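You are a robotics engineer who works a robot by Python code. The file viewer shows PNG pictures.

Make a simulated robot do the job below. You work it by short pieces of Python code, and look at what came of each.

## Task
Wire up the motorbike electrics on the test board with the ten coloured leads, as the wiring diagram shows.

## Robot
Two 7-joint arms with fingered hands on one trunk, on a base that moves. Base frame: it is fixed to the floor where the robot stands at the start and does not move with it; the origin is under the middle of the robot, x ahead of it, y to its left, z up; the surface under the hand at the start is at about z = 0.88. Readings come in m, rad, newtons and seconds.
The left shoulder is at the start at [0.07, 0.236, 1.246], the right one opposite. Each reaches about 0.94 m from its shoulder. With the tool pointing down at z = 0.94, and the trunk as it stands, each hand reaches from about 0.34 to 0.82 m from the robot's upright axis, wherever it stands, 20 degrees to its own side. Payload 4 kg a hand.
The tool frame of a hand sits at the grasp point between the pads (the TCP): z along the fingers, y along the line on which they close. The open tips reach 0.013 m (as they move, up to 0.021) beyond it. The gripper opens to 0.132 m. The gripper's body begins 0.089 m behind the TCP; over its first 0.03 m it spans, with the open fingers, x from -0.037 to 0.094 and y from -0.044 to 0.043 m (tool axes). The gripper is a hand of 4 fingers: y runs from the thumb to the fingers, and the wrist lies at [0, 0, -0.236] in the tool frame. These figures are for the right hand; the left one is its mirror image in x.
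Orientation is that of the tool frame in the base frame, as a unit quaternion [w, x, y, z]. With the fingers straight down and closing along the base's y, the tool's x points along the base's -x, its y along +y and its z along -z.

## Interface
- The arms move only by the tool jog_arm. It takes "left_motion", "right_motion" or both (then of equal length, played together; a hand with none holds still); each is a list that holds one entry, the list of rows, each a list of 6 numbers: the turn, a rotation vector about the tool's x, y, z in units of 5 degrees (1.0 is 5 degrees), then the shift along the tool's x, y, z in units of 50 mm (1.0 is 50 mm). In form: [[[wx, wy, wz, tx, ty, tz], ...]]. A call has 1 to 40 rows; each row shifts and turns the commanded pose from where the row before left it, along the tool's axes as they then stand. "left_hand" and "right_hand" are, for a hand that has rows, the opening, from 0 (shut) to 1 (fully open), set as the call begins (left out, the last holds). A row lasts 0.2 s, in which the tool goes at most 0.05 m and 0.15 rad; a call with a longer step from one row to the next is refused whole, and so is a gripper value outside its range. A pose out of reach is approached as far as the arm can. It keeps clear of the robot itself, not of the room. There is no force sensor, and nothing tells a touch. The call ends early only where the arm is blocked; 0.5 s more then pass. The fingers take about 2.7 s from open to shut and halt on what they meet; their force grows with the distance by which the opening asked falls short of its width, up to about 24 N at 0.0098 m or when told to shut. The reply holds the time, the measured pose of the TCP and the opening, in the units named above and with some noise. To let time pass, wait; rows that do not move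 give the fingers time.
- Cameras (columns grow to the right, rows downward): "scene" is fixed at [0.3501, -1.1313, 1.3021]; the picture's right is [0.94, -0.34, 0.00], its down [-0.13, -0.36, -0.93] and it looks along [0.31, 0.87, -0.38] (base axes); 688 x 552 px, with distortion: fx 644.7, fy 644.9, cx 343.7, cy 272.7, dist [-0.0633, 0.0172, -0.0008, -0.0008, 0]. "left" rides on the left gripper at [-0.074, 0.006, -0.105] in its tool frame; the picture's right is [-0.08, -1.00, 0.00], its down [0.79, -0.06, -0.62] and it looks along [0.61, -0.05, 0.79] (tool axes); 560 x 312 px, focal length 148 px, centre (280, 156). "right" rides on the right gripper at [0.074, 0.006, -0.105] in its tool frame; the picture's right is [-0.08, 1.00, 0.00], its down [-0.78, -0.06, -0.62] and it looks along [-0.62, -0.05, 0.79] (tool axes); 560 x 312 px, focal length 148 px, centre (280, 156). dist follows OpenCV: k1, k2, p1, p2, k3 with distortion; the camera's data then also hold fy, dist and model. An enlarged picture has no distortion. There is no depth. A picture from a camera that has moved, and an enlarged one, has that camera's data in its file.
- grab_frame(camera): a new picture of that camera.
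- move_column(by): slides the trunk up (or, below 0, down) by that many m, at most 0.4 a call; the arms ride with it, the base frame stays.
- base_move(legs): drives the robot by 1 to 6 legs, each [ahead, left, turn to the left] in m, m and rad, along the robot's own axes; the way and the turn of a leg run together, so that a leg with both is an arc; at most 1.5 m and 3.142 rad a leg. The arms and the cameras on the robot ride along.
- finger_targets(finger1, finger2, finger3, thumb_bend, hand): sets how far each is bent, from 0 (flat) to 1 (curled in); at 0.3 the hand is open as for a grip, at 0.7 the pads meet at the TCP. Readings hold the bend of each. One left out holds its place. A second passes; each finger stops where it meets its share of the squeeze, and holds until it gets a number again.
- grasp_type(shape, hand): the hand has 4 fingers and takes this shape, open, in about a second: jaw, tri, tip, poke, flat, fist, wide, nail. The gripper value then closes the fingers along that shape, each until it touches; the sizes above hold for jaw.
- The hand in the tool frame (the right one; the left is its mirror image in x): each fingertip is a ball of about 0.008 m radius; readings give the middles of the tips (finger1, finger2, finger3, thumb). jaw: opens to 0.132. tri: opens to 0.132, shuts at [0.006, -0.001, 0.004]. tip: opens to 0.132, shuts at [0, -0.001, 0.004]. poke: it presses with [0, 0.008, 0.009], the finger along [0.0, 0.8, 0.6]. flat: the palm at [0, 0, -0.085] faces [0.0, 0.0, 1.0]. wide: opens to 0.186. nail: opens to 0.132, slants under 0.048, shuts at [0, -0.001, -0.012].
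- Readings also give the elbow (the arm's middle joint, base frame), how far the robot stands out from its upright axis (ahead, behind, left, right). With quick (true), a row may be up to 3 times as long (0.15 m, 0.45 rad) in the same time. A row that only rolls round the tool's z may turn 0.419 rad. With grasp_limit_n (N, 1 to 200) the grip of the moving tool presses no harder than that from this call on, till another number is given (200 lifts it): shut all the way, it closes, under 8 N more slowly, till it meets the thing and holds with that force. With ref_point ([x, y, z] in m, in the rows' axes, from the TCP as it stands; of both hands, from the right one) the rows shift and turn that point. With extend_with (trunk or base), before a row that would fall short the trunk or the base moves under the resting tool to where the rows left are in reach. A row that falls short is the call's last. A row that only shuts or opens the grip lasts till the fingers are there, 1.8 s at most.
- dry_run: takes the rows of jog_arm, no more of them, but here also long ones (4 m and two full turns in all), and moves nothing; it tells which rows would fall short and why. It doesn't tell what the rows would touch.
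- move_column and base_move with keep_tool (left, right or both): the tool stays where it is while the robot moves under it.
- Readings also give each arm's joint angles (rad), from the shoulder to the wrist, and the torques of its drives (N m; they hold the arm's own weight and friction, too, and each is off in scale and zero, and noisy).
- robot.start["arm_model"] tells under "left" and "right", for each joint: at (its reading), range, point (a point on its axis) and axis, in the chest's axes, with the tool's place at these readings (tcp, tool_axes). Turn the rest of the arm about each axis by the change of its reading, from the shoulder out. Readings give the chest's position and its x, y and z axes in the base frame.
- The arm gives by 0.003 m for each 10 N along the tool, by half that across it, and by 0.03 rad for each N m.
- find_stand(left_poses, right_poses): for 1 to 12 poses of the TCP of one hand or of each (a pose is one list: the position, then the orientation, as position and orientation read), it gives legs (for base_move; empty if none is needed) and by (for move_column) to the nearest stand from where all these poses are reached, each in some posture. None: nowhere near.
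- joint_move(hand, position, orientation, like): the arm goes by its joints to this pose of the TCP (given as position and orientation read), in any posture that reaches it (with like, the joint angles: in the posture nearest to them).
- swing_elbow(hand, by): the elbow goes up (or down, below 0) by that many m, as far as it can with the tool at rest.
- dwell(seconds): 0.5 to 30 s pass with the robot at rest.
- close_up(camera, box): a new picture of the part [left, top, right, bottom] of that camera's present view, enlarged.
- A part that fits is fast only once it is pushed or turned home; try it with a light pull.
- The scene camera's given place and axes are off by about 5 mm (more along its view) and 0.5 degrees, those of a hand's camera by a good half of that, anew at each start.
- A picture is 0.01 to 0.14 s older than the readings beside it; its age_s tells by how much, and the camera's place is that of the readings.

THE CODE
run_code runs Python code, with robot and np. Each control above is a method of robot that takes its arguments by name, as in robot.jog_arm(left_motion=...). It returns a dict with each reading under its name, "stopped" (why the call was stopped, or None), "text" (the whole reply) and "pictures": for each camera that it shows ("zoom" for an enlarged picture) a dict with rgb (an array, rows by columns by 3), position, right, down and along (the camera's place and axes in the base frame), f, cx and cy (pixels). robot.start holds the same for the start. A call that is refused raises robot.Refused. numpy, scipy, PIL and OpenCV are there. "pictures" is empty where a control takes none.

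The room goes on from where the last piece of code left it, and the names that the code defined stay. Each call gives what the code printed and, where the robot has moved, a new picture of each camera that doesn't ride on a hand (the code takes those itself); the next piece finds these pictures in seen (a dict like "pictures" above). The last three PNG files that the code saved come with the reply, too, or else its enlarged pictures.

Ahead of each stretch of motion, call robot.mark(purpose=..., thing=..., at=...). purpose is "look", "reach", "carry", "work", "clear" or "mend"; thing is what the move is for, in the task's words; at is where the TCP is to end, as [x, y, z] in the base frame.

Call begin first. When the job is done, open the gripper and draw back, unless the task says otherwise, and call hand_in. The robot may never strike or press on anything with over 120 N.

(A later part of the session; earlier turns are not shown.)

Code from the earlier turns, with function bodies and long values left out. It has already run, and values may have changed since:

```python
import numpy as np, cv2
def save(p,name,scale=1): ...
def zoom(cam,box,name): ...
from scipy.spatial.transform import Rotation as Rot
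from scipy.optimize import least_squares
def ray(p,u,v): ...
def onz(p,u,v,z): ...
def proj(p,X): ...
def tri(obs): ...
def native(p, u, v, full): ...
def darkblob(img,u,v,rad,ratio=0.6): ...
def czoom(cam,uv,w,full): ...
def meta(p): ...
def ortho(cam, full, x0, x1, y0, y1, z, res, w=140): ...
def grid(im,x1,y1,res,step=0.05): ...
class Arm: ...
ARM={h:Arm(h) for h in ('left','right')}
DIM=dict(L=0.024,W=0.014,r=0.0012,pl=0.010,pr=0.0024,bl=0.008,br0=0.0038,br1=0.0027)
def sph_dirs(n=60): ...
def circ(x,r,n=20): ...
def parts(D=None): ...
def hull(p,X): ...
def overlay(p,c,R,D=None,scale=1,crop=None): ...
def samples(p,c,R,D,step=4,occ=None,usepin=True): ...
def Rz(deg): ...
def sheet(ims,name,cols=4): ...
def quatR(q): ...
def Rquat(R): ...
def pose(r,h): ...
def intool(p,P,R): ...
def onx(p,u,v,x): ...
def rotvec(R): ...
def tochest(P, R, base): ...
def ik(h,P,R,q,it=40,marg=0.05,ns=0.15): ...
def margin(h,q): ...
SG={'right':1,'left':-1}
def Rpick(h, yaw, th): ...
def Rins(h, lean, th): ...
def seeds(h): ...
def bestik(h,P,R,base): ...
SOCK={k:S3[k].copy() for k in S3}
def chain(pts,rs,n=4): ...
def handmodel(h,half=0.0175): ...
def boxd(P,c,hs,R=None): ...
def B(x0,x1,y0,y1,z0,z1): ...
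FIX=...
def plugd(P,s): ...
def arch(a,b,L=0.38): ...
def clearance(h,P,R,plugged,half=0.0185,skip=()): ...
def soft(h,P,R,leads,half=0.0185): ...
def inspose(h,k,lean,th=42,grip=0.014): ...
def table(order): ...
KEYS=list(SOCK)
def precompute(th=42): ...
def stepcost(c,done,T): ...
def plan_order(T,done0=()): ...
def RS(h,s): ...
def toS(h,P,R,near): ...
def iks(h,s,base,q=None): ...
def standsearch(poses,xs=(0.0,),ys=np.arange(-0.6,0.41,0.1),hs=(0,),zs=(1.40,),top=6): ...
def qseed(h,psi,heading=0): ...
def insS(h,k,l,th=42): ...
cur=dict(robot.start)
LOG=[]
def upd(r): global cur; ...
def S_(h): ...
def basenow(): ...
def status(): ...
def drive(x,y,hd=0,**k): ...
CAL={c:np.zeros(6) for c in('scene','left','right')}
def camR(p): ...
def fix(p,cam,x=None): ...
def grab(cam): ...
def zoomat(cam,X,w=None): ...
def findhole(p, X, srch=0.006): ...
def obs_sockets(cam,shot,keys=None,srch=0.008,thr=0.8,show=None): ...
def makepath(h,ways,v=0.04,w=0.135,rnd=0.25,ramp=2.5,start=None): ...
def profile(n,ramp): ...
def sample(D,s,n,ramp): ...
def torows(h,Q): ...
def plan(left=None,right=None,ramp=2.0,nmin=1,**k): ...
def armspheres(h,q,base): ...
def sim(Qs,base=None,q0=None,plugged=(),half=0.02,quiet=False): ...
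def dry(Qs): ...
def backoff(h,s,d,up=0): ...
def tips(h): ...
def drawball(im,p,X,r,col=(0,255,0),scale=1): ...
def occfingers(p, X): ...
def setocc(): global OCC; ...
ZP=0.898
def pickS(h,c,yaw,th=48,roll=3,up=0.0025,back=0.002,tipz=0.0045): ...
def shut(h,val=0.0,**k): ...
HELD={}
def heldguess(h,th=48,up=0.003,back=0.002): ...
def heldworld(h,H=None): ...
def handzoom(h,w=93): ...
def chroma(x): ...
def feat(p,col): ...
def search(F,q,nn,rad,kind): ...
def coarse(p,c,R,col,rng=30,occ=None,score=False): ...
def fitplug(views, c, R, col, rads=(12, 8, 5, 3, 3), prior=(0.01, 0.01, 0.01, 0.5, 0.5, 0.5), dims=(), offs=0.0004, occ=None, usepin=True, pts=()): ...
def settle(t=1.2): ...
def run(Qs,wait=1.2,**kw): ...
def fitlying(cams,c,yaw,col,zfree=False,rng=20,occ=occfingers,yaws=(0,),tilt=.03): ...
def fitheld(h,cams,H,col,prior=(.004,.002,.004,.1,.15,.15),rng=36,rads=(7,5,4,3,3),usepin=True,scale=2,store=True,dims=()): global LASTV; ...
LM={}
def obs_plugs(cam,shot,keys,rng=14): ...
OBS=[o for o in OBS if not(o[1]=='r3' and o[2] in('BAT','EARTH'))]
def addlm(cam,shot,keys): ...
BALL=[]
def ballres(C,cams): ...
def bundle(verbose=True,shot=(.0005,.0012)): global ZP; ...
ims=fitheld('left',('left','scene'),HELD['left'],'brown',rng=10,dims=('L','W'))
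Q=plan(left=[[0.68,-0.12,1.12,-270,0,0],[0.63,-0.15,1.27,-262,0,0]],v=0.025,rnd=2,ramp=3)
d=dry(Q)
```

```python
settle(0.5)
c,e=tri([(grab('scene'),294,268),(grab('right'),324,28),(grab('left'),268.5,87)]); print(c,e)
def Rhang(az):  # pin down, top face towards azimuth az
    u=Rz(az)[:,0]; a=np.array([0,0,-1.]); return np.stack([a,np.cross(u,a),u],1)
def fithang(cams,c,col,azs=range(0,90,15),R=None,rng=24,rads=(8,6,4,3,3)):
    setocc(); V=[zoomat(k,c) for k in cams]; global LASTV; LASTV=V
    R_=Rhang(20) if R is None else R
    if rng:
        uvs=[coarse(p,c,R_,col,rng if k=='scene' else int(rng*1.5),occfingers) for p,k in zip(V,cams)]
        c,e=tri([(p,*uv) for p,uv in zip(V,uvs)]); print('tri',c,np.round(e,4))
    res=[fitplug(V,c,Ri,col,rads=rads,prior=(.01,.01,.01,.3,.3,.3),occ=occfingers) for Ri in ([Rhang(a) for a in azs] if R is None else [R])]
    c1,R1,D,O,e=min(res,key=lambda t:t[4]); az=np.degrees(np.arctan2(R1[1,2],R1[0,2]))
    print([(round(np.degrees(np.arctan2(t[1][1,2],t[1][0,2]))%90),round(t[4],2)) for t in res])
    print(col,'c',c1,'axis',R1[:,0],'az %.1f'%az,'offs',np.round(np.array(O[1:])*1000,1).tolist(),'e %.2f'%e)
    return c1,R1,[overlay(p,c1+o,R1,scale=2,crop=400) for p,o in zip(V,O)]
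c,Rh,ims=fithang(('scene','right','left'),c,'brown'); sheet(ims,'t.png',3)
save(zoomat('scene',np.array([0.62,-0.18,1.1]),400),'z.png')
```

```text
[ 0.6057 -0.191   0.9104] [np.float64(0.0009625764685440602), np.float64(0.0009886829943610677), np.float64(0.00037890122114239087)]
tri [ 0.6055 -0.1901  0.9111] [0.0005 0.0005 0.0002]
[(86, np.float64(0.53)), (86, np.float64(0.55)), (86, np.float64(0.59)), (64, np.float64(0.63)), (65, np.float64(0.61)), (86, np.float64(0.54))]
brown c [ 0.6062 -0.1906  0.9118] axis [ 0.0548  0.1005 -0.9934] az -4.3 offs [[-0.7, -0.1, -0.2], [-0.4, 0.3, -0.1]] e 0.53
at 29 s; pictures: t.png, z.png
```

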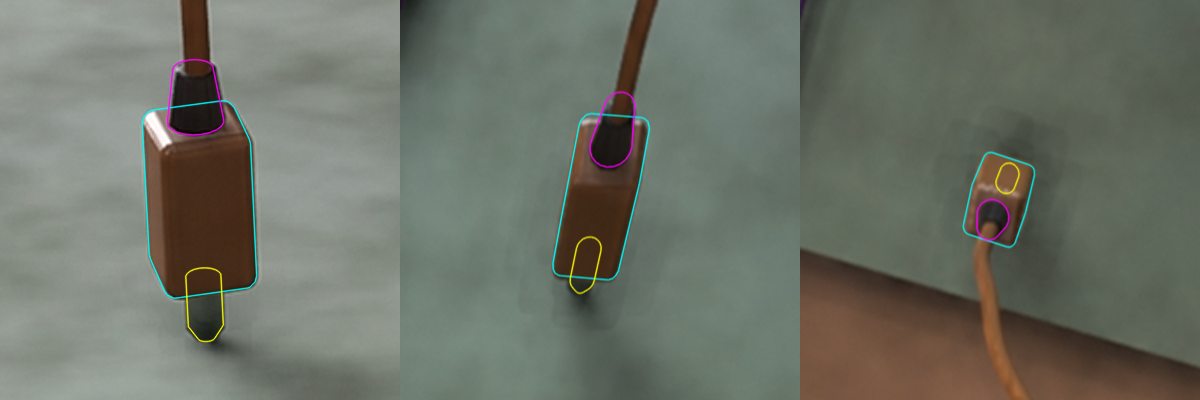

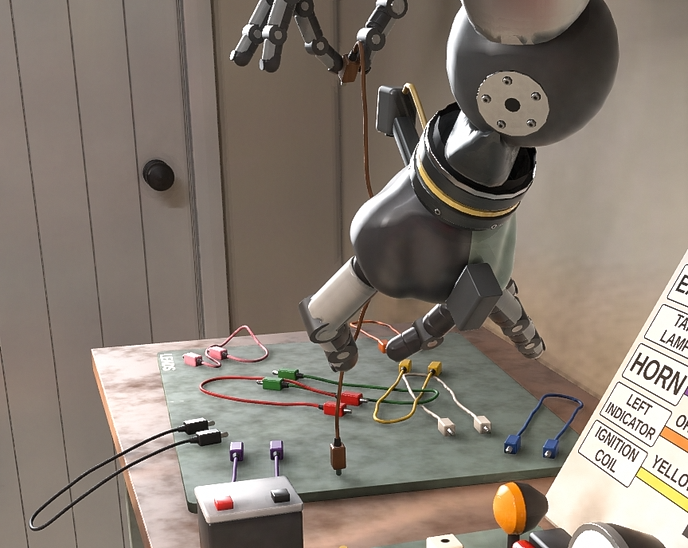

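```python
def graspS(h,c,Rp,near,th1=54,back=0.002,up=0.0,tipz=0.0045,yoff=-0.0015):
    R=Rp@Rpick(h,0,th1); return toS(h,c+Rp@[-back,0,up]-R@[0,yoff,tipz],R,near)
def faces(Rp,want):  # turn the plug frame about its axis so that its top faces the wanted azimuth
    C=[Rp@Rot.from_euler('x',90*i,degrees=True).as_matrix() for i in range(4)]
    return max(C,key=lambda R:R[:,2]@Rz(want)[:,0])
Rp=faces(Rh,190); g=graspS('right',c,Rp,180); print(g)
pre=g.copy(); pre[:3]+=Rp[:,2]*0.035+[0,0,0.02]
Q=plan(right=[[0.52,-0.33,1.07,150,-5,0],[0.53,-0.21,0.99,175,-33,0],pre],rnd=1.2); sim(Q); d=dry(Q)
def cabledist(h,Q,pts,half=0.022):
    HM=handmodel(h,half); return np.array([(np.linalg.norm((HM[:,:3]@RS(h,s).T+s[:3])[:,None]-pts[None],axis=2)-HM[:,3:]).min() for s in Q]).round(3)
print(cabledist('right',Q['right'],np.linspace(c,[0.62,-0.2,1.25],30)))
```

```text
[  0.6033  -0.1895   0.9175 171.2502 -38.4858  -7.6503]
right rows 18 joint margin [ 0.58  0.6   0.53  0.46  0.4   0.35  0.32  0.29  0.27  0.26  0.25  0.17  0.08  0.01 -0.    0.01  0.03  0.03  0.03  0.03] clear 0.040 bench at 18 q [ 0.98 -0.37 -1.65  0.91 -0.77 -1.09  0.92]
arm-arm 0.031 at 15, end 0.095
dry: right hand would fall short: row 15, 16, 17, 18 (row 15: the arm would meet the robot's body; short by 0.029 m and 0.105 rad; the last pose is in reach with the trunk moved by -0.05 m; with extend_with the robot looks for a place from which the rows are in reach)
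right fingertips at the last pose, as now bent (base frame): [[0.55, -0.083, 0.938], [0.573, -0.168, 0.931], [0.585, -0.088, 0.967], [0.569, -0.208, 0.929]]
[0.271 0.264 0.242 0.213 0.184 0.157 0.131 0.107 0.087 0.071 0.061 0.038 0.026 0.034 0.054 0.061 0.046 0.036 0.033]
at 29 s; pictures: scene
```

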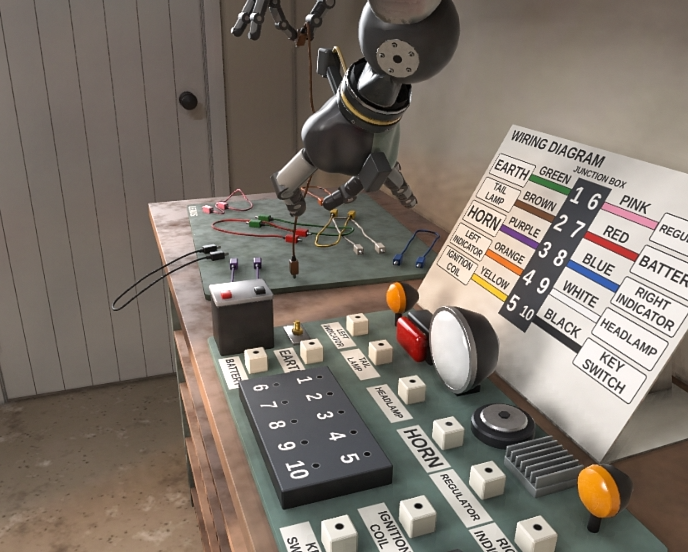

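```python
Rp=faces(Rh,265); g=graspS('right',c,Rp,265); print(g)
pre=g.copy(); pre[:3]+=Rp[:,2]*0.035+[0,0,0.02]
Q=plan(right=[[0.57,-0.36,1.08,185,-5,0],[0.60,-0.27,1.0,255,-36,0],pre],rnd=1.5); sim(Q); d=dry(Q)
print(cabledist('right',Q['right'],np.linspace(c,[0.62,-0.21,1.25],30)))
```

```text
[  0.6042  -0.1937   0.9171 268.1895 -41.9301   3.6581]
right rows 27 joint margin [0.58 0.53 0.4  0.33 0.3  0.31 0.34 0.32 0.33 0.37 0.43 0.49 0.51 0.42 0.4 ] clear 0.034 bench at 27 q [ 1.25  0.   -1.98  1.02 -0.38  0.21 -0.41]
arm-arm 0.113 at 16, end 0.209
dry: every row is in reach
right fingertips at the last pose, as now bent (base frame): [[0.497, -0.247, 0.92], [0.583, -0.224, 0.926], [0.498, -0.212, 0.95], [0.623, -0.229, 0.93]]
[0.264 0.259 0.241 0.218 0.196 0.175 0.155 0.136 0.12  0.106 0.096 0.089 0.075 0.063 0.056 0.053 0.056 0.061 0.068 0.075 0.082 0.086 0.079 0.071
 0.061 0.047 0.036 0.031]
at 29 s; pictures: scene
```

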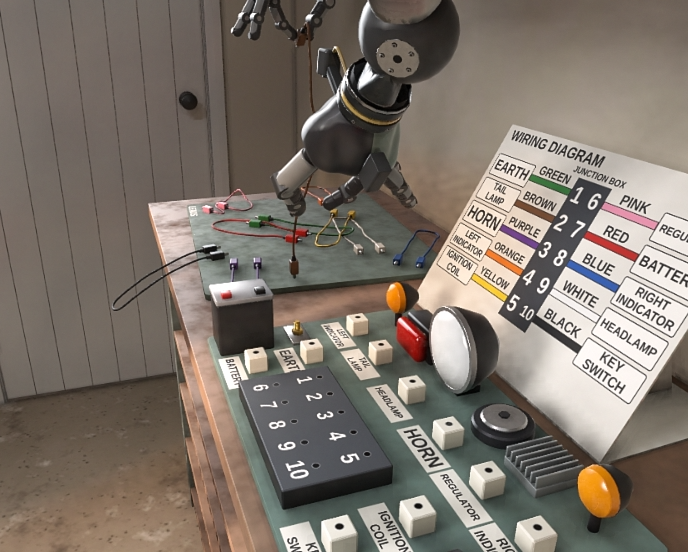

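```python
robot.mark(purpose='reach',thing='brown lead, second plug',at=[float(x) for x in g[:3]])
pre[5]=1.0
Q=plan(right=[[0.57,-0.36,1.08,185,-5,0],[0.60,-0.27,1.0,255,-36,0],pre],rnd=1.5)
r=run(Q,right_hand=0.2)
c,Rh,ims=fithang(('right','left'),c,'brown',R=Rp,rng=10); 
sheet(ims,'t.png',3); save(grab('right'),'r.png',2)
```

```text
right at [  0.6015  -0.2281   0.9318 268.0636 -41.55     0.9439] err mm [-0.3  0.3 -1.7] deg [-0.13  0.38 -0.06] settled [-0.1 -0.8 -0. ] open 0.0258 t 35.0
tri [ 0.6067 -0.192   0.9118] [0.0003 0.0003]
[(89, np.float64(0.41))]
brown c [ 0.6069 -0.1917  0.912 ] axis [ 0.0569  0.1017 -0.9932] az -90.9 offs [[-0.5, -0.0, 0.0]] e 0.41
at 35 s; pictures: scene, t.png, r.png
```

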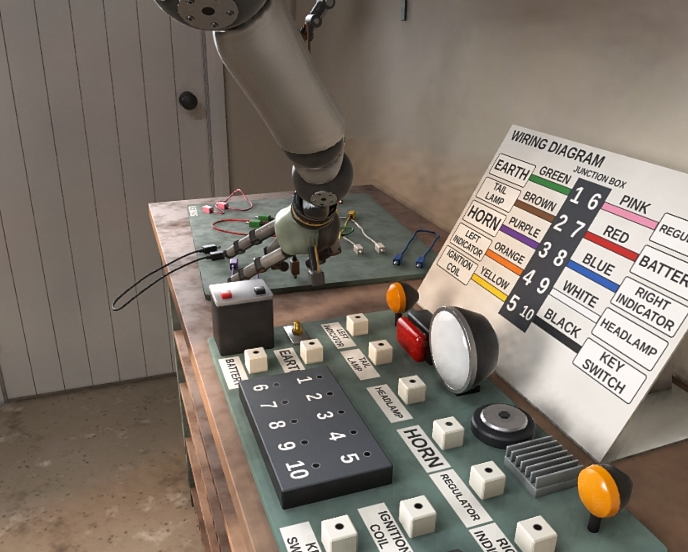

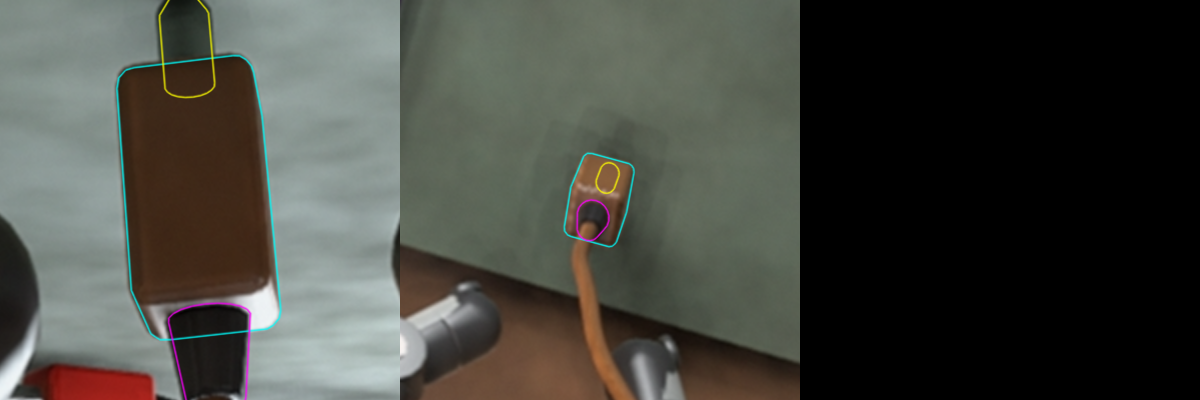

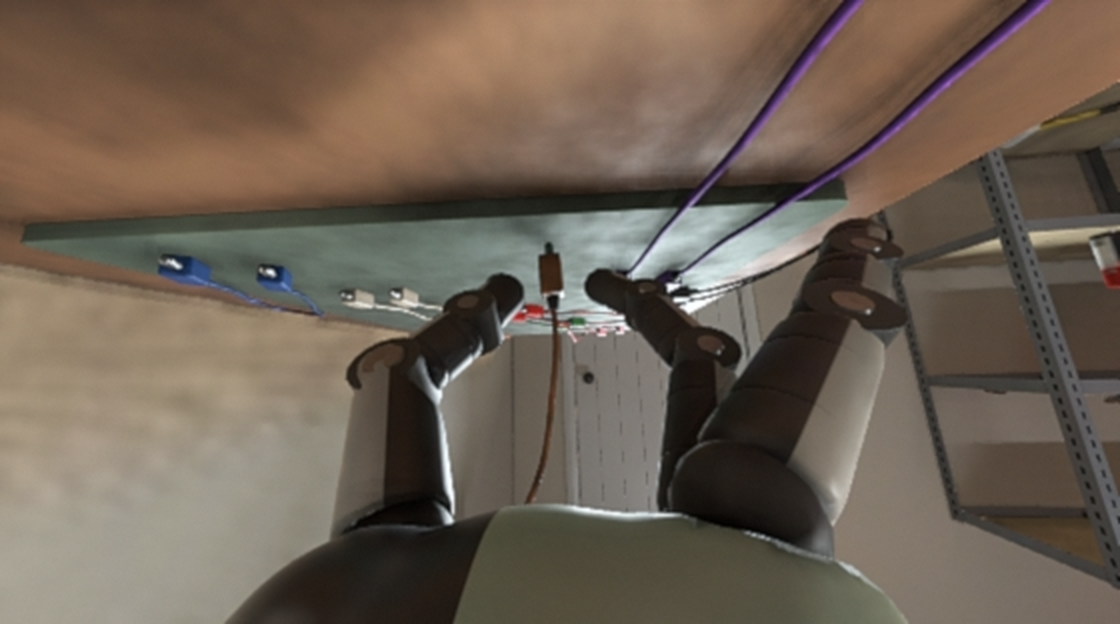

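```python
g=graspS('right',c,Rh,265,yoff=-0.0008); g[5]=1.5
Q=plan(right=[g],v=0.02); sim(Q)
r=run(Q)
shut('right',0.04); settle(2); print(cur['right_bend'],cur['right_fingertips'])
ims=fitheld('right',('right','left','scene'),heldguess('right',54,0),'brown'); sheet(ims,'t.png',3)
save(grab('right'),'r.png',2)
```

```text
right rows 2 joint margin [0.35 0.29 0.21 0.21] clear 0.021 bench at 2 q [ 1.23 -0.19 -2.12  0.71 -0.32  0.44 -0.37]
arm-arm 0.186 at 2, end 0.186
right at [  0.6059  -0.1954   0.9178 271.8733 -41.7204   1.4315] err mm [ 0.2 -0.6  0.6] deg [ 0.31  0.11 -0.07] settled [ 0.2 -0.4  0. ] open 0.0258 t 36.8
right open 0.0109 tips [[0.0002, 0.0123, 0.0048], [-0.0008, -0.0134, 0.0034]] t 38.4
[0.08, 0.68, 0.08, 0.67] [[0.0232, 0.0947, -0.0061], [0.0002, 0.0123, 0.0048], [-0.0231, 0.0954, -0.0059], [-0.0008, -0.0134, 0.0034]]
brown right c [ 0.6057 -0.1923  0.9127] axis [ 0.0936  0.0893 -0.9916] | in tool mm [0.8 0.2 5.7] pitch 53.3 side -4.4 offs [[-0.5, -0.1, 0.0], [0.2, -0.1, -0.1]] e 0.49 []
at 38 s; pictures: scene, t.png, r.png
```

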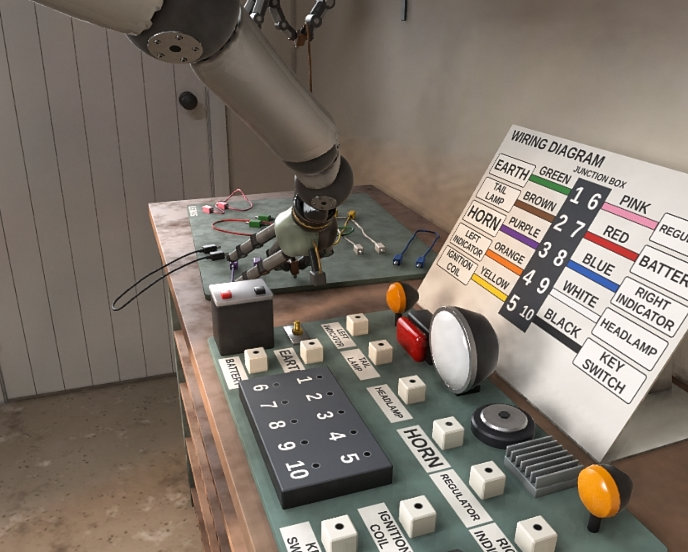

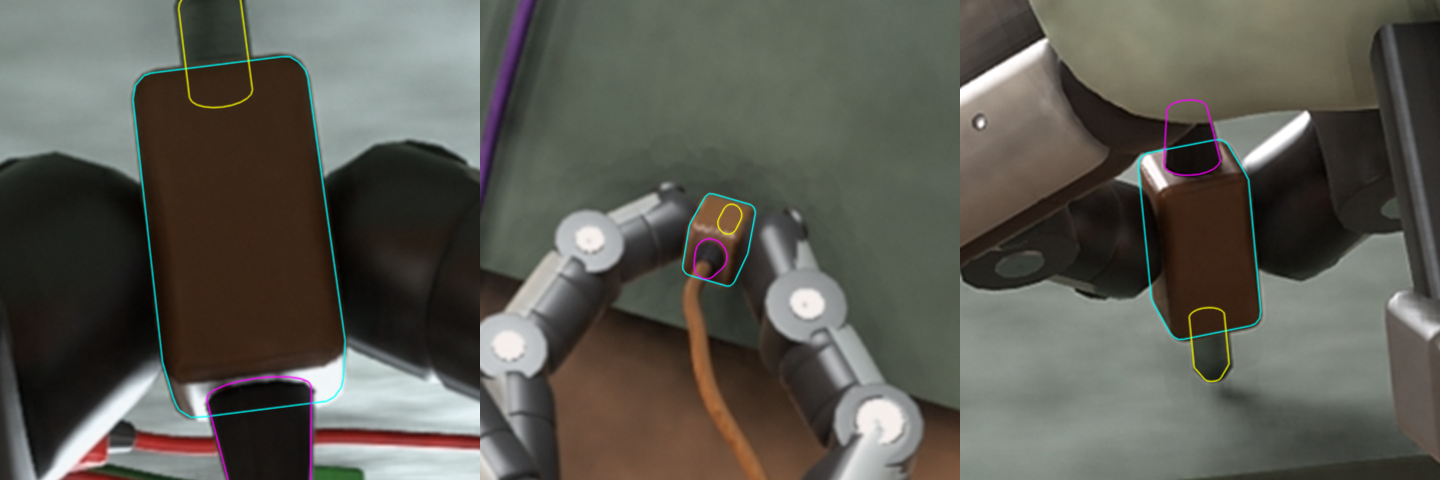

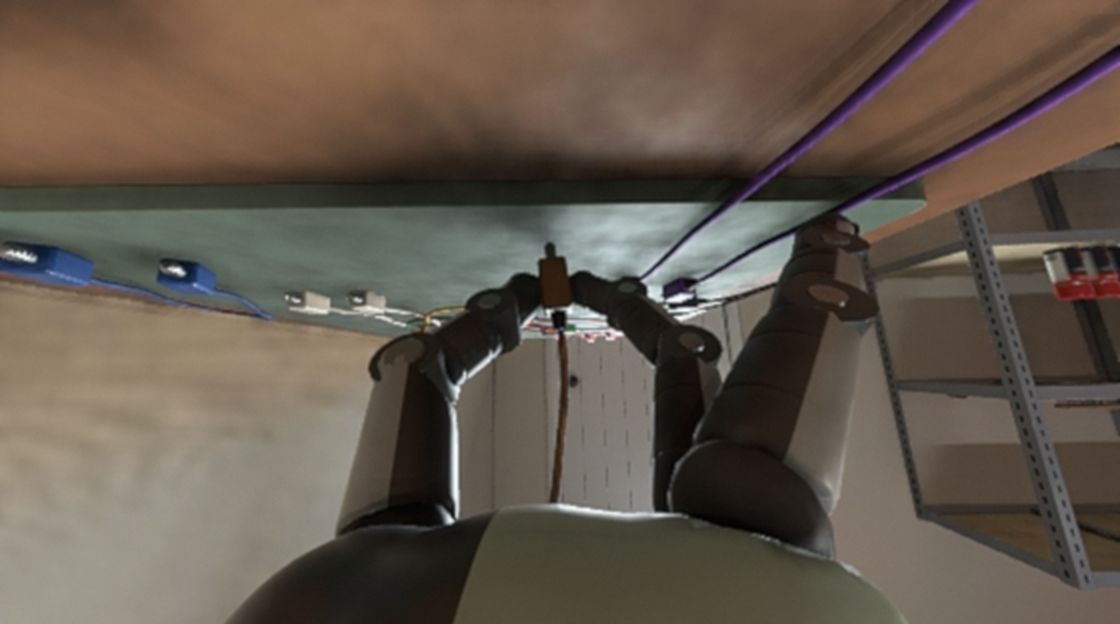

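```python
IDLE={}
def handmodel(h,half=0.0175,idle=None):
    S=[]; F=np.array(cur[h+'_fingertips'])
    for s,rr in((1,[.0115,.011,.0105,.008]),(-1,[.013,.013,.012,.009])):
        hf=half+(0.002 if s<0 else 0)
        S+=chain([(0,s*.034,-.089),(0,s*(.043+(hf-.0175)*.45),-.043),(0,s*(.035+(hf-.0175)*.75),-.011),(0,s*hf,.0045)],rr)
    for x,i in((.023,0),(-.023,2)):
        ty,tz=(F[i][1],F[i][2]) if idle is None else idle; u=(0.103-ty)/0.029
        S+=chain([(x,.033,-.089),(x,.068-.010*u,-.06+.01*u),(x,.089-.0225*u,-.033+.016*u),(x,ty,tz)],[.011,.0105,.0095,.008])
    S+=chain([(0,0,-.12),(0,0,-.17),(0,0,-.25)],[.046,.04,.05],3)
    S+=chain([(.04,.006,-.112),(.07,.006,-.112)],[.005,.005],3)
    S+=[np.r_[.074,y,-.103,.011] for y in(-.006,.018)]+[np.r_[.084,y,-.117,.011] for y in(-.006,.018)]
    S+=[np.r_[-.05,0,z,.011] for z in(-.108,-.128)]
    S=np.array(S); S[:,0]*=SG[h]; return S
FIX['mat']=(np.array([0.68,0.028,0.85]),np.array([0.207,0.25,0.0405]),Rz(-3.6))
for k in SOCK:
    if not k.isdigit(): FIX['s'+k]=B(SOCK[k][0]-.011,SOCK[k][0]+.011,SOCK[k][1]-.011,SOCK[k][1]+.011,.8,.917)
FIX['jb']=B(.451,.555,-.70,-.512,.8,.917)
def seatS(h,k,l,gap,H=None):  # gap: from the plug's end face to the socket's top
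    ct,Rp=H or HELD[h]; psi=SG[h]*(360-l); R=Rhang(psi)@Rp.T
    return toS(h,SOCK[k]+[0,0,DIM['L']/2+gap]-R@ct,R,psi)
PLUGGED=[]
def leantable(h,k,half=0.018):
    print(h,k,' '.join('%d:%d%s'%((l,round(cl*1000),'' if cl>0.009 else w)) for l in range(80,241,10) for s in [seatS(h,k,l,0)] for cl,w in [clearance(h,s[:3],RS(h,s),PLUGGED,half)]))
def span(Q):
    b=[np.array([s[:3]+RS(h,s)@(HELD[h][0]-HELD[h][1][:,0]*0.02) for s in Q[h]]) if h in Q else heldworld(h)[0][None] for h in('left','right')]
    print('span',np.linalg.norm(b[0]-b[1],axis=1).round(2))
leantable('left','TAIL'); leantable('right','2')
hov=seatS('right','2',150,0.018); print(hov)
Q=plan(right=[[0.60,-0.22,1.04,262,-38,0],[0.56,-0.42,1.08,235,-37,0],backoff('right',hov,0.02,0.05),hov],left=[[0.635,-0.17,1.25,-255,-5,0],[0.64,-0.25,1.18,-235,-25,0],[0.635,-0.36,1.08,-215,-38,0]],rnd=1.3)
sim(Q); span(Q); d=dry(Q)
```

```text
left TAIL 80:-9tail 90:-9tail 100:-7tail 110:-4tail 120:0tail 130:2bat 140:-15bat 150:-15bat 160:4bat 170:11 180:11 190:4sHEAD 200:-7head 210:-18head 220:-21head 230:-20head 240:-33head
right 2 80:9 90:9 100:9 110:9 120:9jb 130:9jb 140:9jb 150:9jb 160:9jb 170:9jb 180:9jb 190:9jb 200:9jb 210:9jb 220:9jb 230:9jb 240:9jb
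[  0.5368  -0.5718   0.9519 208.8624 -36.5487  -5.4542]
left rows 16 joint margin [0.13 0.14 0.16 0.19 0.23 0.27 0.32 0.37 0.42 0.47 0.53 0.57 0.62 0.65 0.64 0.63 0.64 0.64] clear 0.098 bat at 16 q [ 1.45  0.7  -1.75  1.88 -0.74 -0.47  0.37]
right rows 16 joint margin [0.2  0.23 0.31 0.4  0.49 0.6  0.72 0.78 0.68 0.58 0.51 0.45 0.42 0.41 0.46 0.52 0.54 0.54] clear 0.008 mat at 0 q [ 1.01  0.99 -1.69  1.97 -0.38 -0.51 -0.03]
arm-arm 0.056 at 6, end 0.114
span [0.35 0.33 0.3  0.26 0.22 0.19 0.18 0.18 0.18 0.19 0.21 0.22 0.24 0.26 0.26 0.26 0.26]
dry: every row is in reach
left fingertips at the last pose, as now bent (base frame): [[0.569, -0.421, 1.066], [0.631, -0.37, 1.077], [0.605, -0.435, 1.092], [0.644, -0.349, 1.078]]
right fingertips at the last pose, as now bent (base frame): [[0.467, -0.503, 0.948], [0.532, -0.56, 0.946], [0.499, -0.485, 0.975], [0.544, -0.582, 0.946]]
at 38 s; pictures: scene
```

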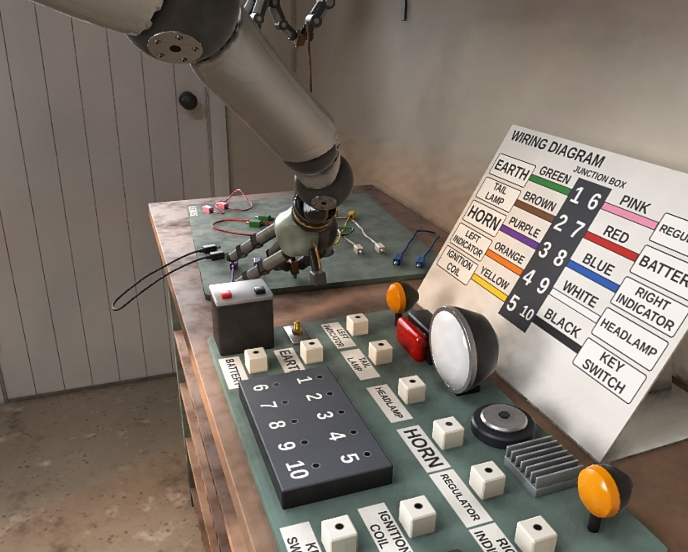

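```python
robot.mark(purpose='carry',thing='brown lead to junction box socket 2',at=[float(x) for x in seatS('right','2',160,0)[:3]])
hov=seatS('right','2',160,0.018)
Q=plan(right=[[0.60,-0.22,1.04,262,-38,0],[0.56,-0.42,1.08,230,-37,0],backoff('right',hov,0.02,0.05),hov],left=[[0.635,-0.17,1.25,-255,-5,0],[0.64,-0.25,1.19,-235,-25,0],[0.635,-0.35,1.09,-215,-38,0]],rnd=1.3,v=0.035,ramp=3)
r=run(Q); print(cur['right_bend'],cur['left_bend'])
ims=fitheld('right',('right','scene','left'),HELD['right'],'brown',rng=15)+fitheld('left',('left','scene'),HELD['left'],'brown',rng=15); sheet(ims,'t.png',3)
save(grab('right'),'r.png',2); save(grab('left'),'l.png',2)
```

```text
left at [   0.6338   -0.3511    1.0895 -215.1142  -37.7869   -0.2229] err mm [-1.2 -1.1 -0.5] deg [-0.11  0.21 -0.22] settled [ 1.8 -0.6 -1. ] open 0.0095 t 43.3
right at [  0.5351  -0.5721   0.9496 198.6549 -36.4646  -5.5231] err mm [-1.5 -0.6 -2.2] deg [-0.21  0.08 -0.07] settled [ 0.9 -1.2  0.9] open 0.0109 t 43.3
[0.15, 0.68, 0.15, 0.67] [0.16, 0.69, 0.27, 0.66]
brown right c [ 0.5372 -0.5704  0.9445] axis [ 0.0051  0.0029 -1.    ] | in tool mm [1.  0.4 5.7] pitch 53.7 side -4.4 offs [[-0.2, 0.1, 0.0], [-0.4, 0.5, -0.7]] e 0.45 []
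brown left c [ 0.6407 -0.3535  1.0845] axis [-0.0637  0.1445 -0.9875] | in tool mm [ 2.5 -1.9  8.2] pitch 44.4 side -4.5 offs [[-0.0, 0.1, 0.2]] e 0.46 []
at 43 s; pictures: scene, t.png, r.png, l.png
```

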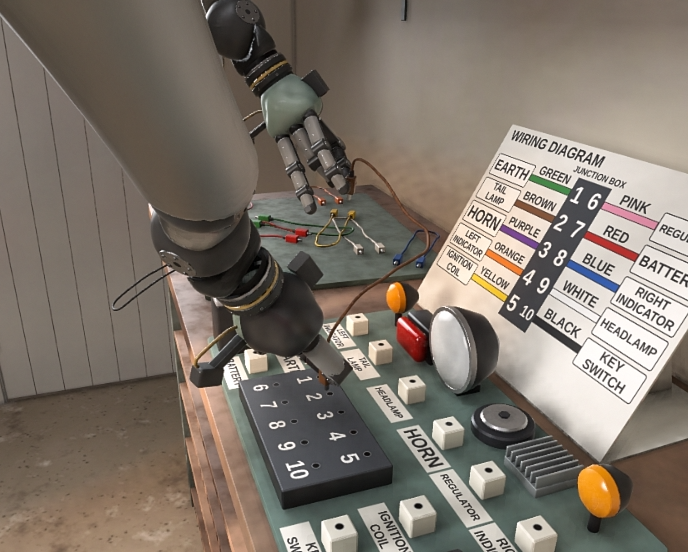

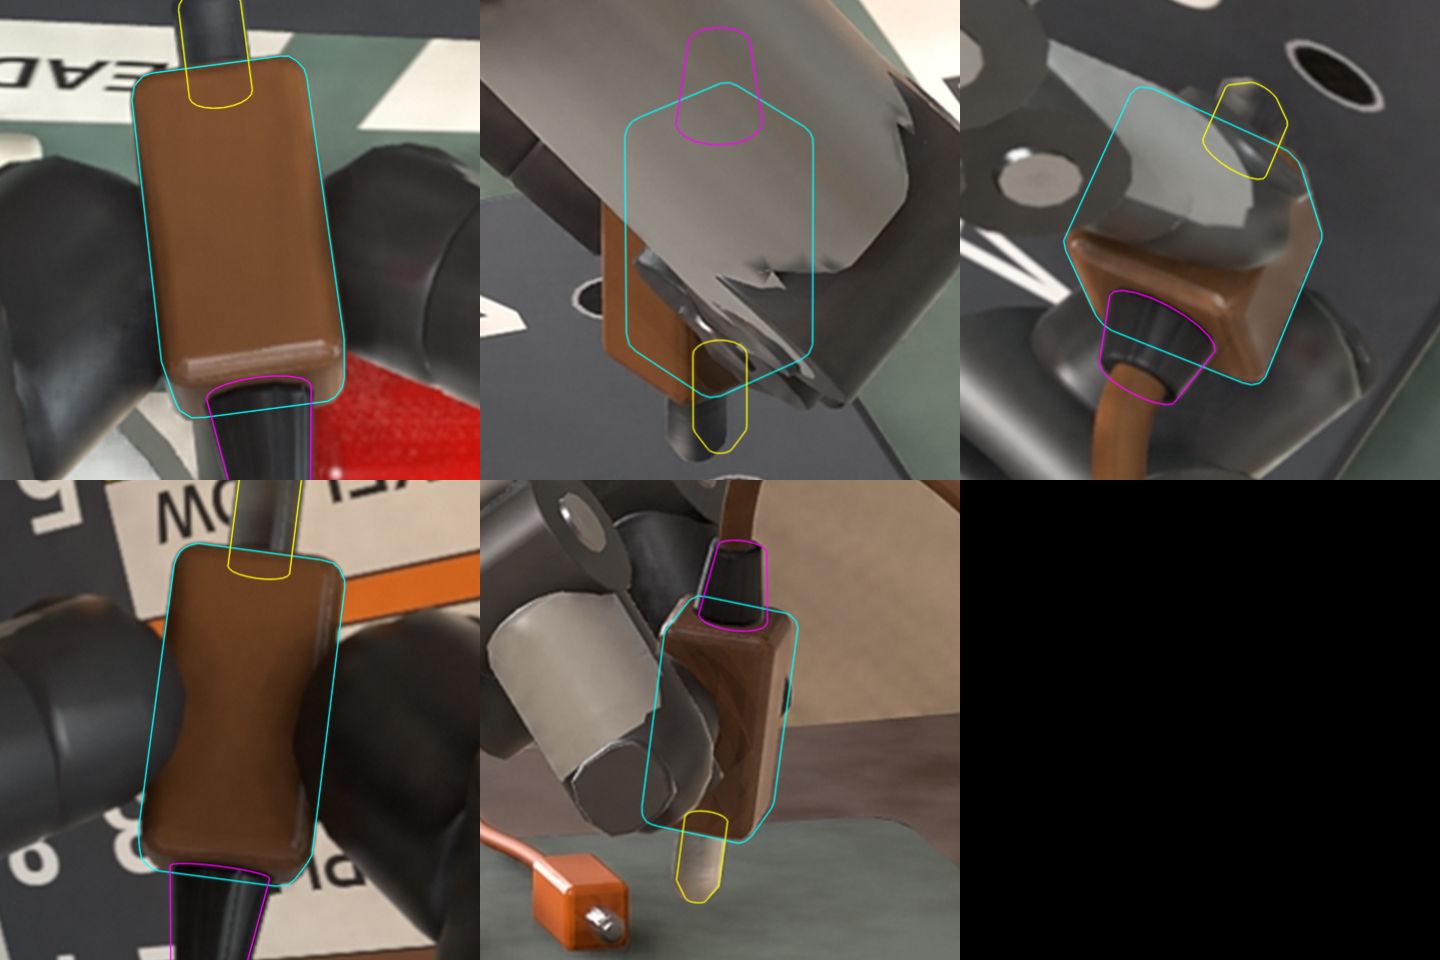

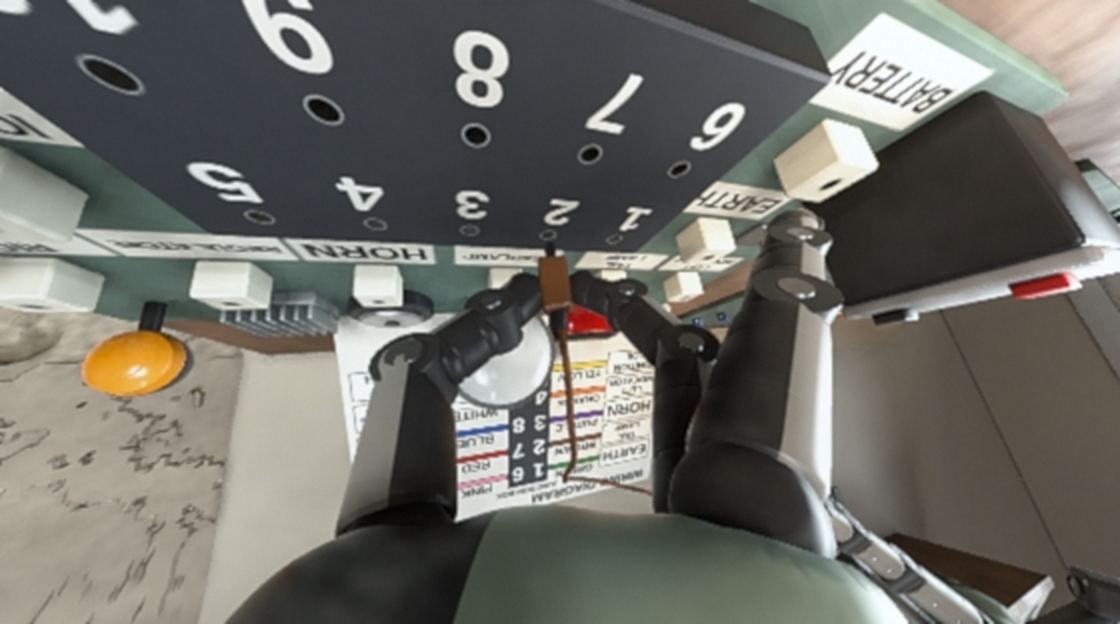

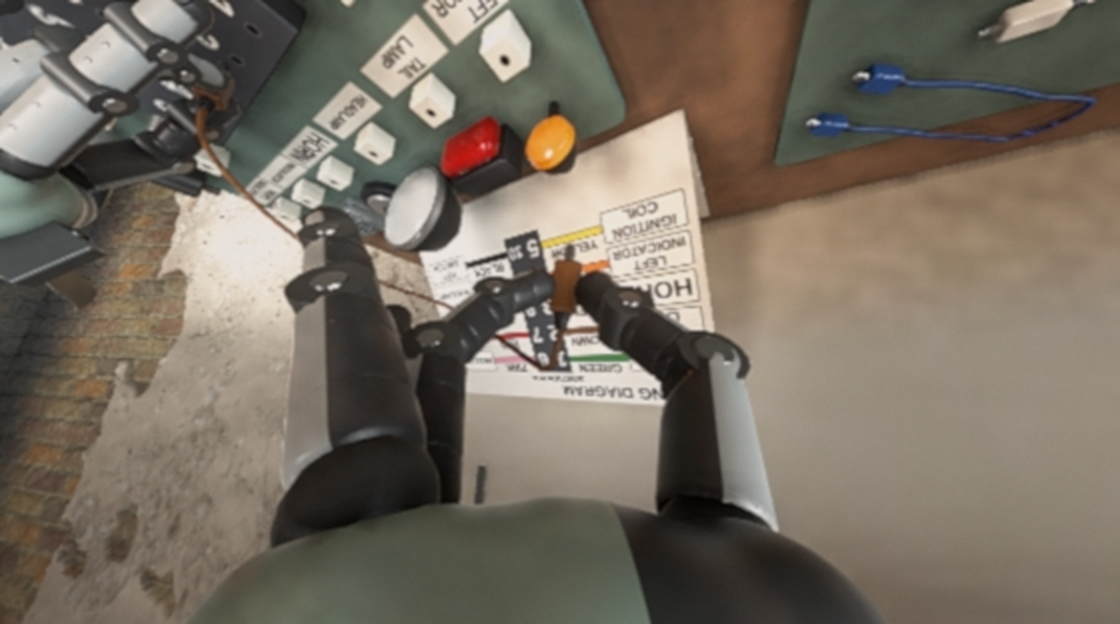

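```python
t=obs_sockets('right','r4',keys=['1','2','3','4','5','6','7','8','9','10','BAT','EARTH'],srch=0.003,thr=0.9)+obs_sockets('left','l4',keys=['LIND','TAIL','HEAD','HORN','1','2','6','REG'],srch=0.003,thr=0.9); sheet(t,'t0.png',10)
e=bundle()
def tipof(h): c,R=heldworld(h); return c+R[:,0]*(DIM['L']/2+DIM['pl'])
def pinview(h,k,cams,scale=3,crop=540):
    ims=[]; global PV; PV=[]
    for cam in cams:
        m=(tipof(h)+SOCK[k])/2; p=zoomat(cam,m); im=overlay(p,*heldworld(h),scale=scale)
        ring=SOCK[k]+np.array([[0.0036*np.cos(a),0.0036*np.sin(a),0] for a in np.linspace(0,6.283,30)])
        cv2.polylines(im,[np.round(((proj(p,ring)+.5)*scale-.5)*16).astype(np.int32)],True,(0,255,0),1,cv2.LINE_AA,4)
        q=np.round((proj(p,m+[0,0,0.004])[0]+.5)*scale).astype(int)-crop//2; im=np.pad(im,((crop,crop),(crop,crop),(0,0)))[q[1]+crop:q[1]+2*crop,q[0]+crop:q[0]+2*crop]
        im=(255*(im/255.)**0.7).astype(np.uint8); ims.append(im); PV.append((p,q,scale))
    return ims
ims=fitheld('right',('right','scene','left'),HELD['right'],'brown',rng=15,rads=(16,12,8,5,3,3))
sheet(pinview('right','2',('right','scene','left')),'t.png',3); print(tipof('right'),SOCK['2'])
```

```text
scene [ -0.9   1.5   3.8   0.5   2.4 -10.3] sd [0.7 0.4 0.9 0.4 0.7 0.5]
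left [-0.8  2.5 -0.   2.5  0.   4.7] sd [0.4 0.5 0.5 1.  1.  1. ]
right [ 2.5  0.7  0.9 -0.6  0.4 -0.9] sd [0.3 0.3 0.5 0.7 0.8 0.8]
l1 20 rms 0.11 [ 0.6  0.4  0.3 -0.9  0.6  0.6]
l3 4 rms 0.27 [-0.6 -0.5  0.3  0.6 -0.3 -0. ]
l4 7 rms 0.11 [-0.4  0.6 -0.5  0.1 -0.6 -0.3]
r0 18 rms 0.09 [ 0.1  0.4  0.4 -0.1  0.3  0.5]
r1 20 rms 0.13 [ 0.4  0.2 -0.7 -0.  -0.5  1. ]
r2 17 rms 0.1 [ 0.6  0.7  0.3  0.2  1.2 -0.6]
r3 15 rms 0.18 [ 0.5 -0.7  0.1  1.1  0.9 -0.2]
r4 12 rms 0.08 [-0.1 -0.4 -0.4 -1.3 -0.7 -0.5]
scene rms 0.2 socket1 [ 0.5395 -0.5336  0.9172] sd [0.31 0.34 0.39] ZP 0.8973
balls [-1.1  0.1 -1.9  0.1 -1.1  0.5 -1.1 -1.5  0.9 -1.2  0.4 -0.1]
brown right c [ 0.5359 -0.5705  0.945 ] axis [ 0.0122 -0.0042 -0.9999] | in tool mm [1.7 0.8 4.7] pitch 54.0 side -4.9 offs [[-0.5, -0.0, -0.3], [0.1, 0.2, -0.3]] e 0.42 []
[ 0.5362 -0.5706  0.9236] [ 0.5396 -0.5696  0.9172]
at 43 s; pictures: t0.png, t.png
```

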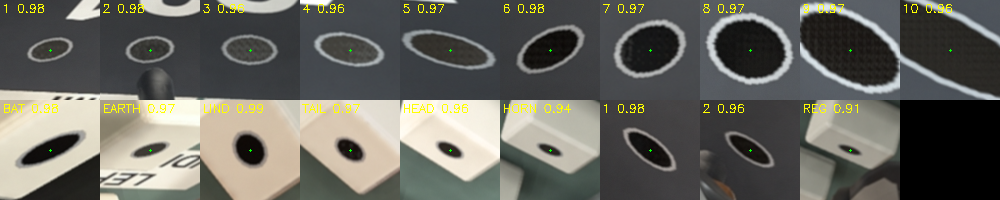

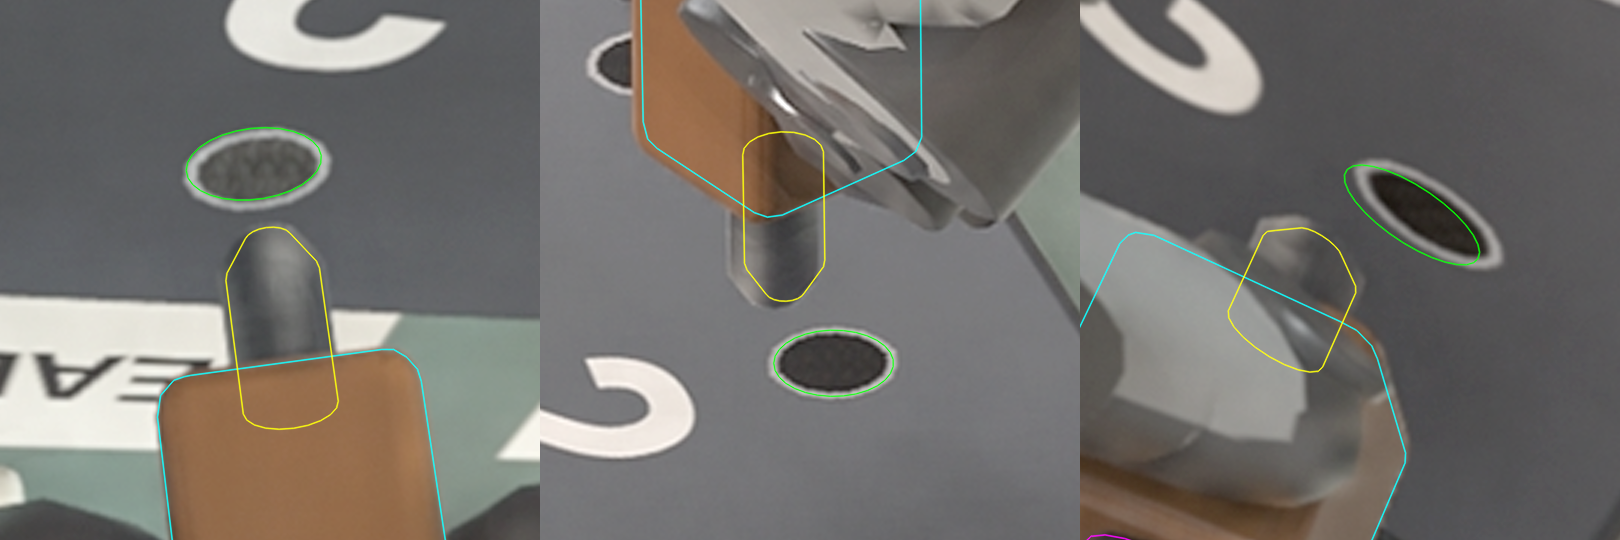

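```python
DIM.update(pr=0.0026,pl=0.0098)
def aligned(cam,k,X,thr=0.88):
    # picture centred on X, its place shifted so that the hole lies where it is seen
    p=zoomat(cam,X); q=proj(p,SOCK[k])[0]; H,W=p['rgb'].shape[:2]
    if 20<q[0]<W-20 and 15<q[1]<H-15:
        uv,s,Y=findhole(p,SOCK[k],0.002)
        if s>thr:
            o,d=ray(p,*uv); v=SOCK[k]-o; sh=v-d*(v@d); p['position']=p['position']+sh; print('  ',cam,'hole %.2f'%s,(sh*1000).round(1))
    return p
def measure(h,k,col,cams,rads=(10,7,5,3,3),prior=(.002,.002,.002,.06,.06,.06),show=True,pts=()):
    setocc(); c,R=heldworld(h); V=[aligned(cam,k,c+R[:,0]*0.008) for cam in cams]; global LASTV; LASTV=V
    c1,R1,D,O,e=fitplug(V,c,R,col,rads=rads,prior=prior,occ=occfingers,offs=0.00005,pts=pts)
    P,Rt=pose(cur,h); HELD[h]=(Rt.T@(c1-P),Rt.T@R1); a=HELD[h][1][:,0]
    print(h,k,'tip-hole mm',((tipof(h)-SOCK[k])*1000).round(1),'axis',R1[:,0].round(3),'gap %.1f'%((c1[2]-DIM['L']/2-SOCK[k][2])*1000),'| in tool',(HELD[h][0]*1000).round(1),'pitch %.1f side %.1f e %.2f'%(np.degrees(np.arctan2(a[2],a[0]*SG[h])),np.degrees(np.arcsin(a[1])),e))
    ims=[]; scale=3; crop=560
    for p in V:
        im=overlay(p,c1,R1,scale=scale); ring=SOCK[k]+np.array([[0.0038*np.cos(a),0.0038*np.sin(a),0] for a in np.linspace(0,6.283,30)])
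        cv2.polylines(im,[np.round(((proj(p,ring)+.5)*scale-.5)*16).astype(np.int32)],True,(0,255,0),1,cv2.LINE_AA,4)
        q=np.round((proj(p,c1+R1[:,0]*0.011)[0]+.5)*scale).astype(int)-crop//2; im=np.pad(im,((crop,crop),(crop,crop),(0,0)))[q[1]+crop:q[1]+2*crop,q[0]+crop:q[0]+2*crop]
        ims.append((255*(im/255.)**0.7).astype(np.uint8))
    if show: sheet(ims,'m.png',len(ims))
    return ims
measure('right','2','brown',('right','scene','left'),show=False)
robot.mark(purpose='carry',thing='brown lead to junction box socket 2',at=[float(x) for x in seatS('right','2',160,0)[:3]])
r=run(plan(right=[seatS('right','2',160,0.0118)],v=0.01))
measure('right','2','brown',('right','scene','left'));
```

```text
right hole 0.97 [-0.1 -0.2 -0.2]
   scene hole 0.96 [-0.  0.  0.]
   left hole 0.96 [-0.7 -0.5  0.6]
right 2 tip-hole mm [-4.1 -1.4  6.2] axis [ 0.01  -0.006 -1.   ] gap 16.0 | in tool [2.3 0.7 4.1] pitch 53.8 side -4.9 e 0.38
right at [  0.5398  -0.5711   0.9448 197.5596 -36.368   -6.5087] err mm [ 0.4 -0.2 -0.6] deg [-0.23 -0.35 -0.39] settled [-0.  -1.2 -0.8] open 0.0109 t 44.1
   right hole 0.91 [-0.1  0.8  0.3]
   scene hole 0.93 [0.1 0.  0.1]
right 2 tip-hole mm [0.4 1.2 1.7] axis [-0.005  0.005 -1.   ] gap 11.5 | in tool [1.7 1.9 4.3] pitch 53.3 side -4.9 e 0.47
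at 44 s; pictures: scene, m.png
```

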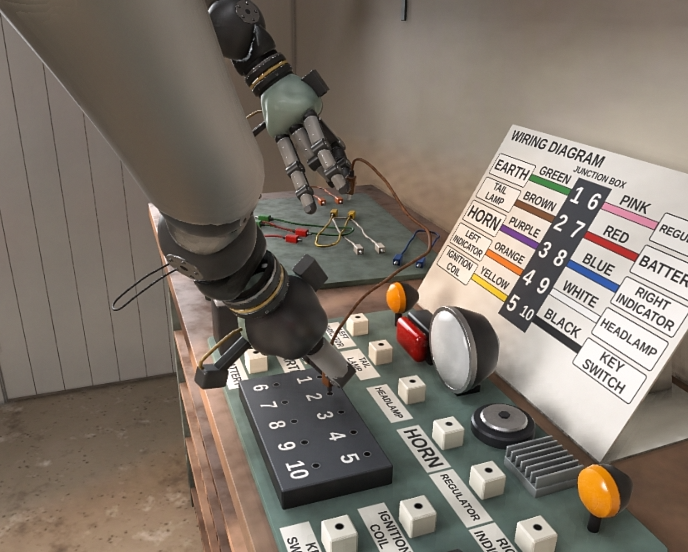

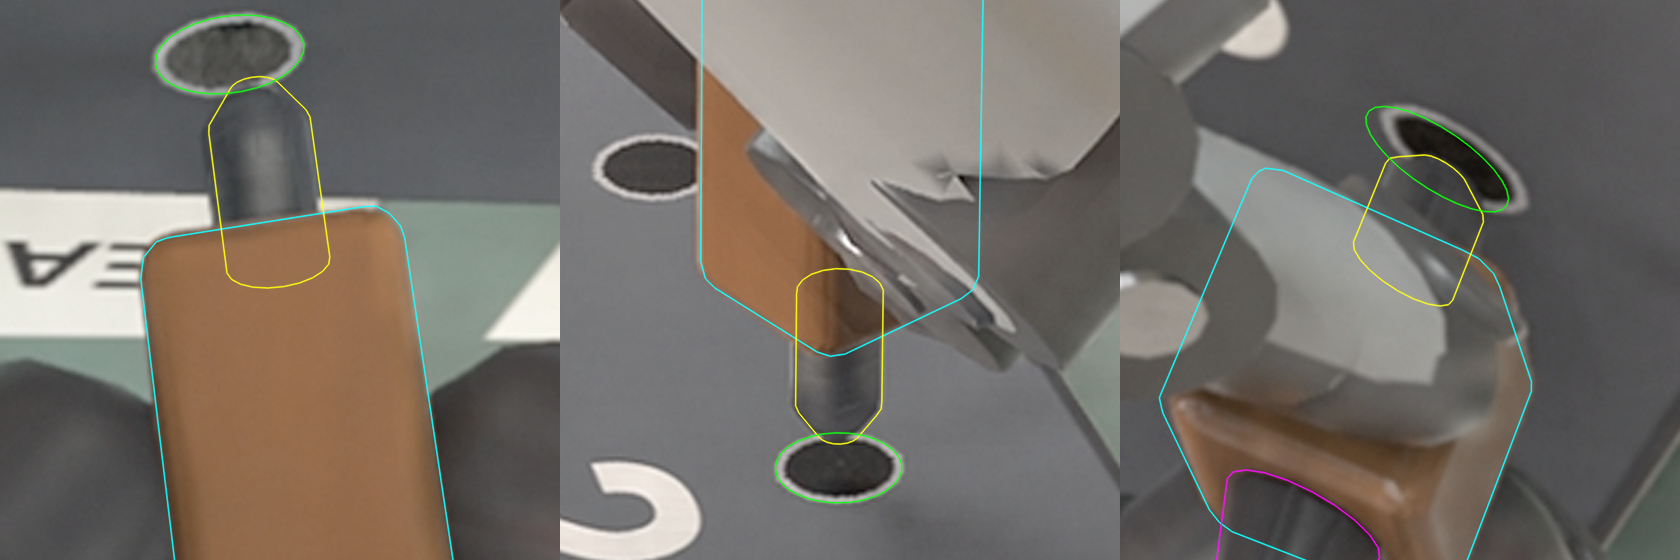

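```python
def rel(h,offs,**k):
    s=S_(h); return [s+np.r_[o,0,0,0] for o in offs]
def steps(h,offs):  # one row for each offset from the present pose
    s=S_(h); return {h:np.array([s]+[s+np.r_[o,0,0,0] for o in offs])}
def force(h,t0):
    q=np.array(cur[h+'_joint angles']); J=ARM[h].fk(q,True)[3]; dt=np.array(cur[h+'_joint torques'])-t0
    f=np.linalg.lstsq(J[:3].T,dt,rcond=None)[0]; return f.round(1)
robot.mark(purpose='work',thing='brown plug into junction box socket 2',at=[float(x) for x in seatS('right','2',160,0)[:3]])
t0=np.array(cur['right_joint torques']); d=np.array([-0.0004,-0.0011,0])
r=run(steps('right',[d+[0,0,-z] for z in(0.0008,0.0025,0.005,0.0075,0.01,0.012)])); print('force',force('right',t0))
measure('right','2','brown',('right','scene','left'));
```

```text
right at [  0.5393  -0.5709   0.9391 197.6088 -36.6765  -6.3992] err mm [-0.1  1.3  6.2] deg [ 0.05 -0.31  0.11] settled [-0.3  0.   2. ] open 0.0111 t 45.7
force [-0.1  1.3 -9.4]
right 2 tip-hole mm [ 0.1  0.6 -4.3] axis [-0.048 -0.007 -0.999] gap 5.5 | in tool [1.1 1.  4.9] pitch 50.5 side -4.5 e 0.46
at 46 s; pictures: scene, m.png
```

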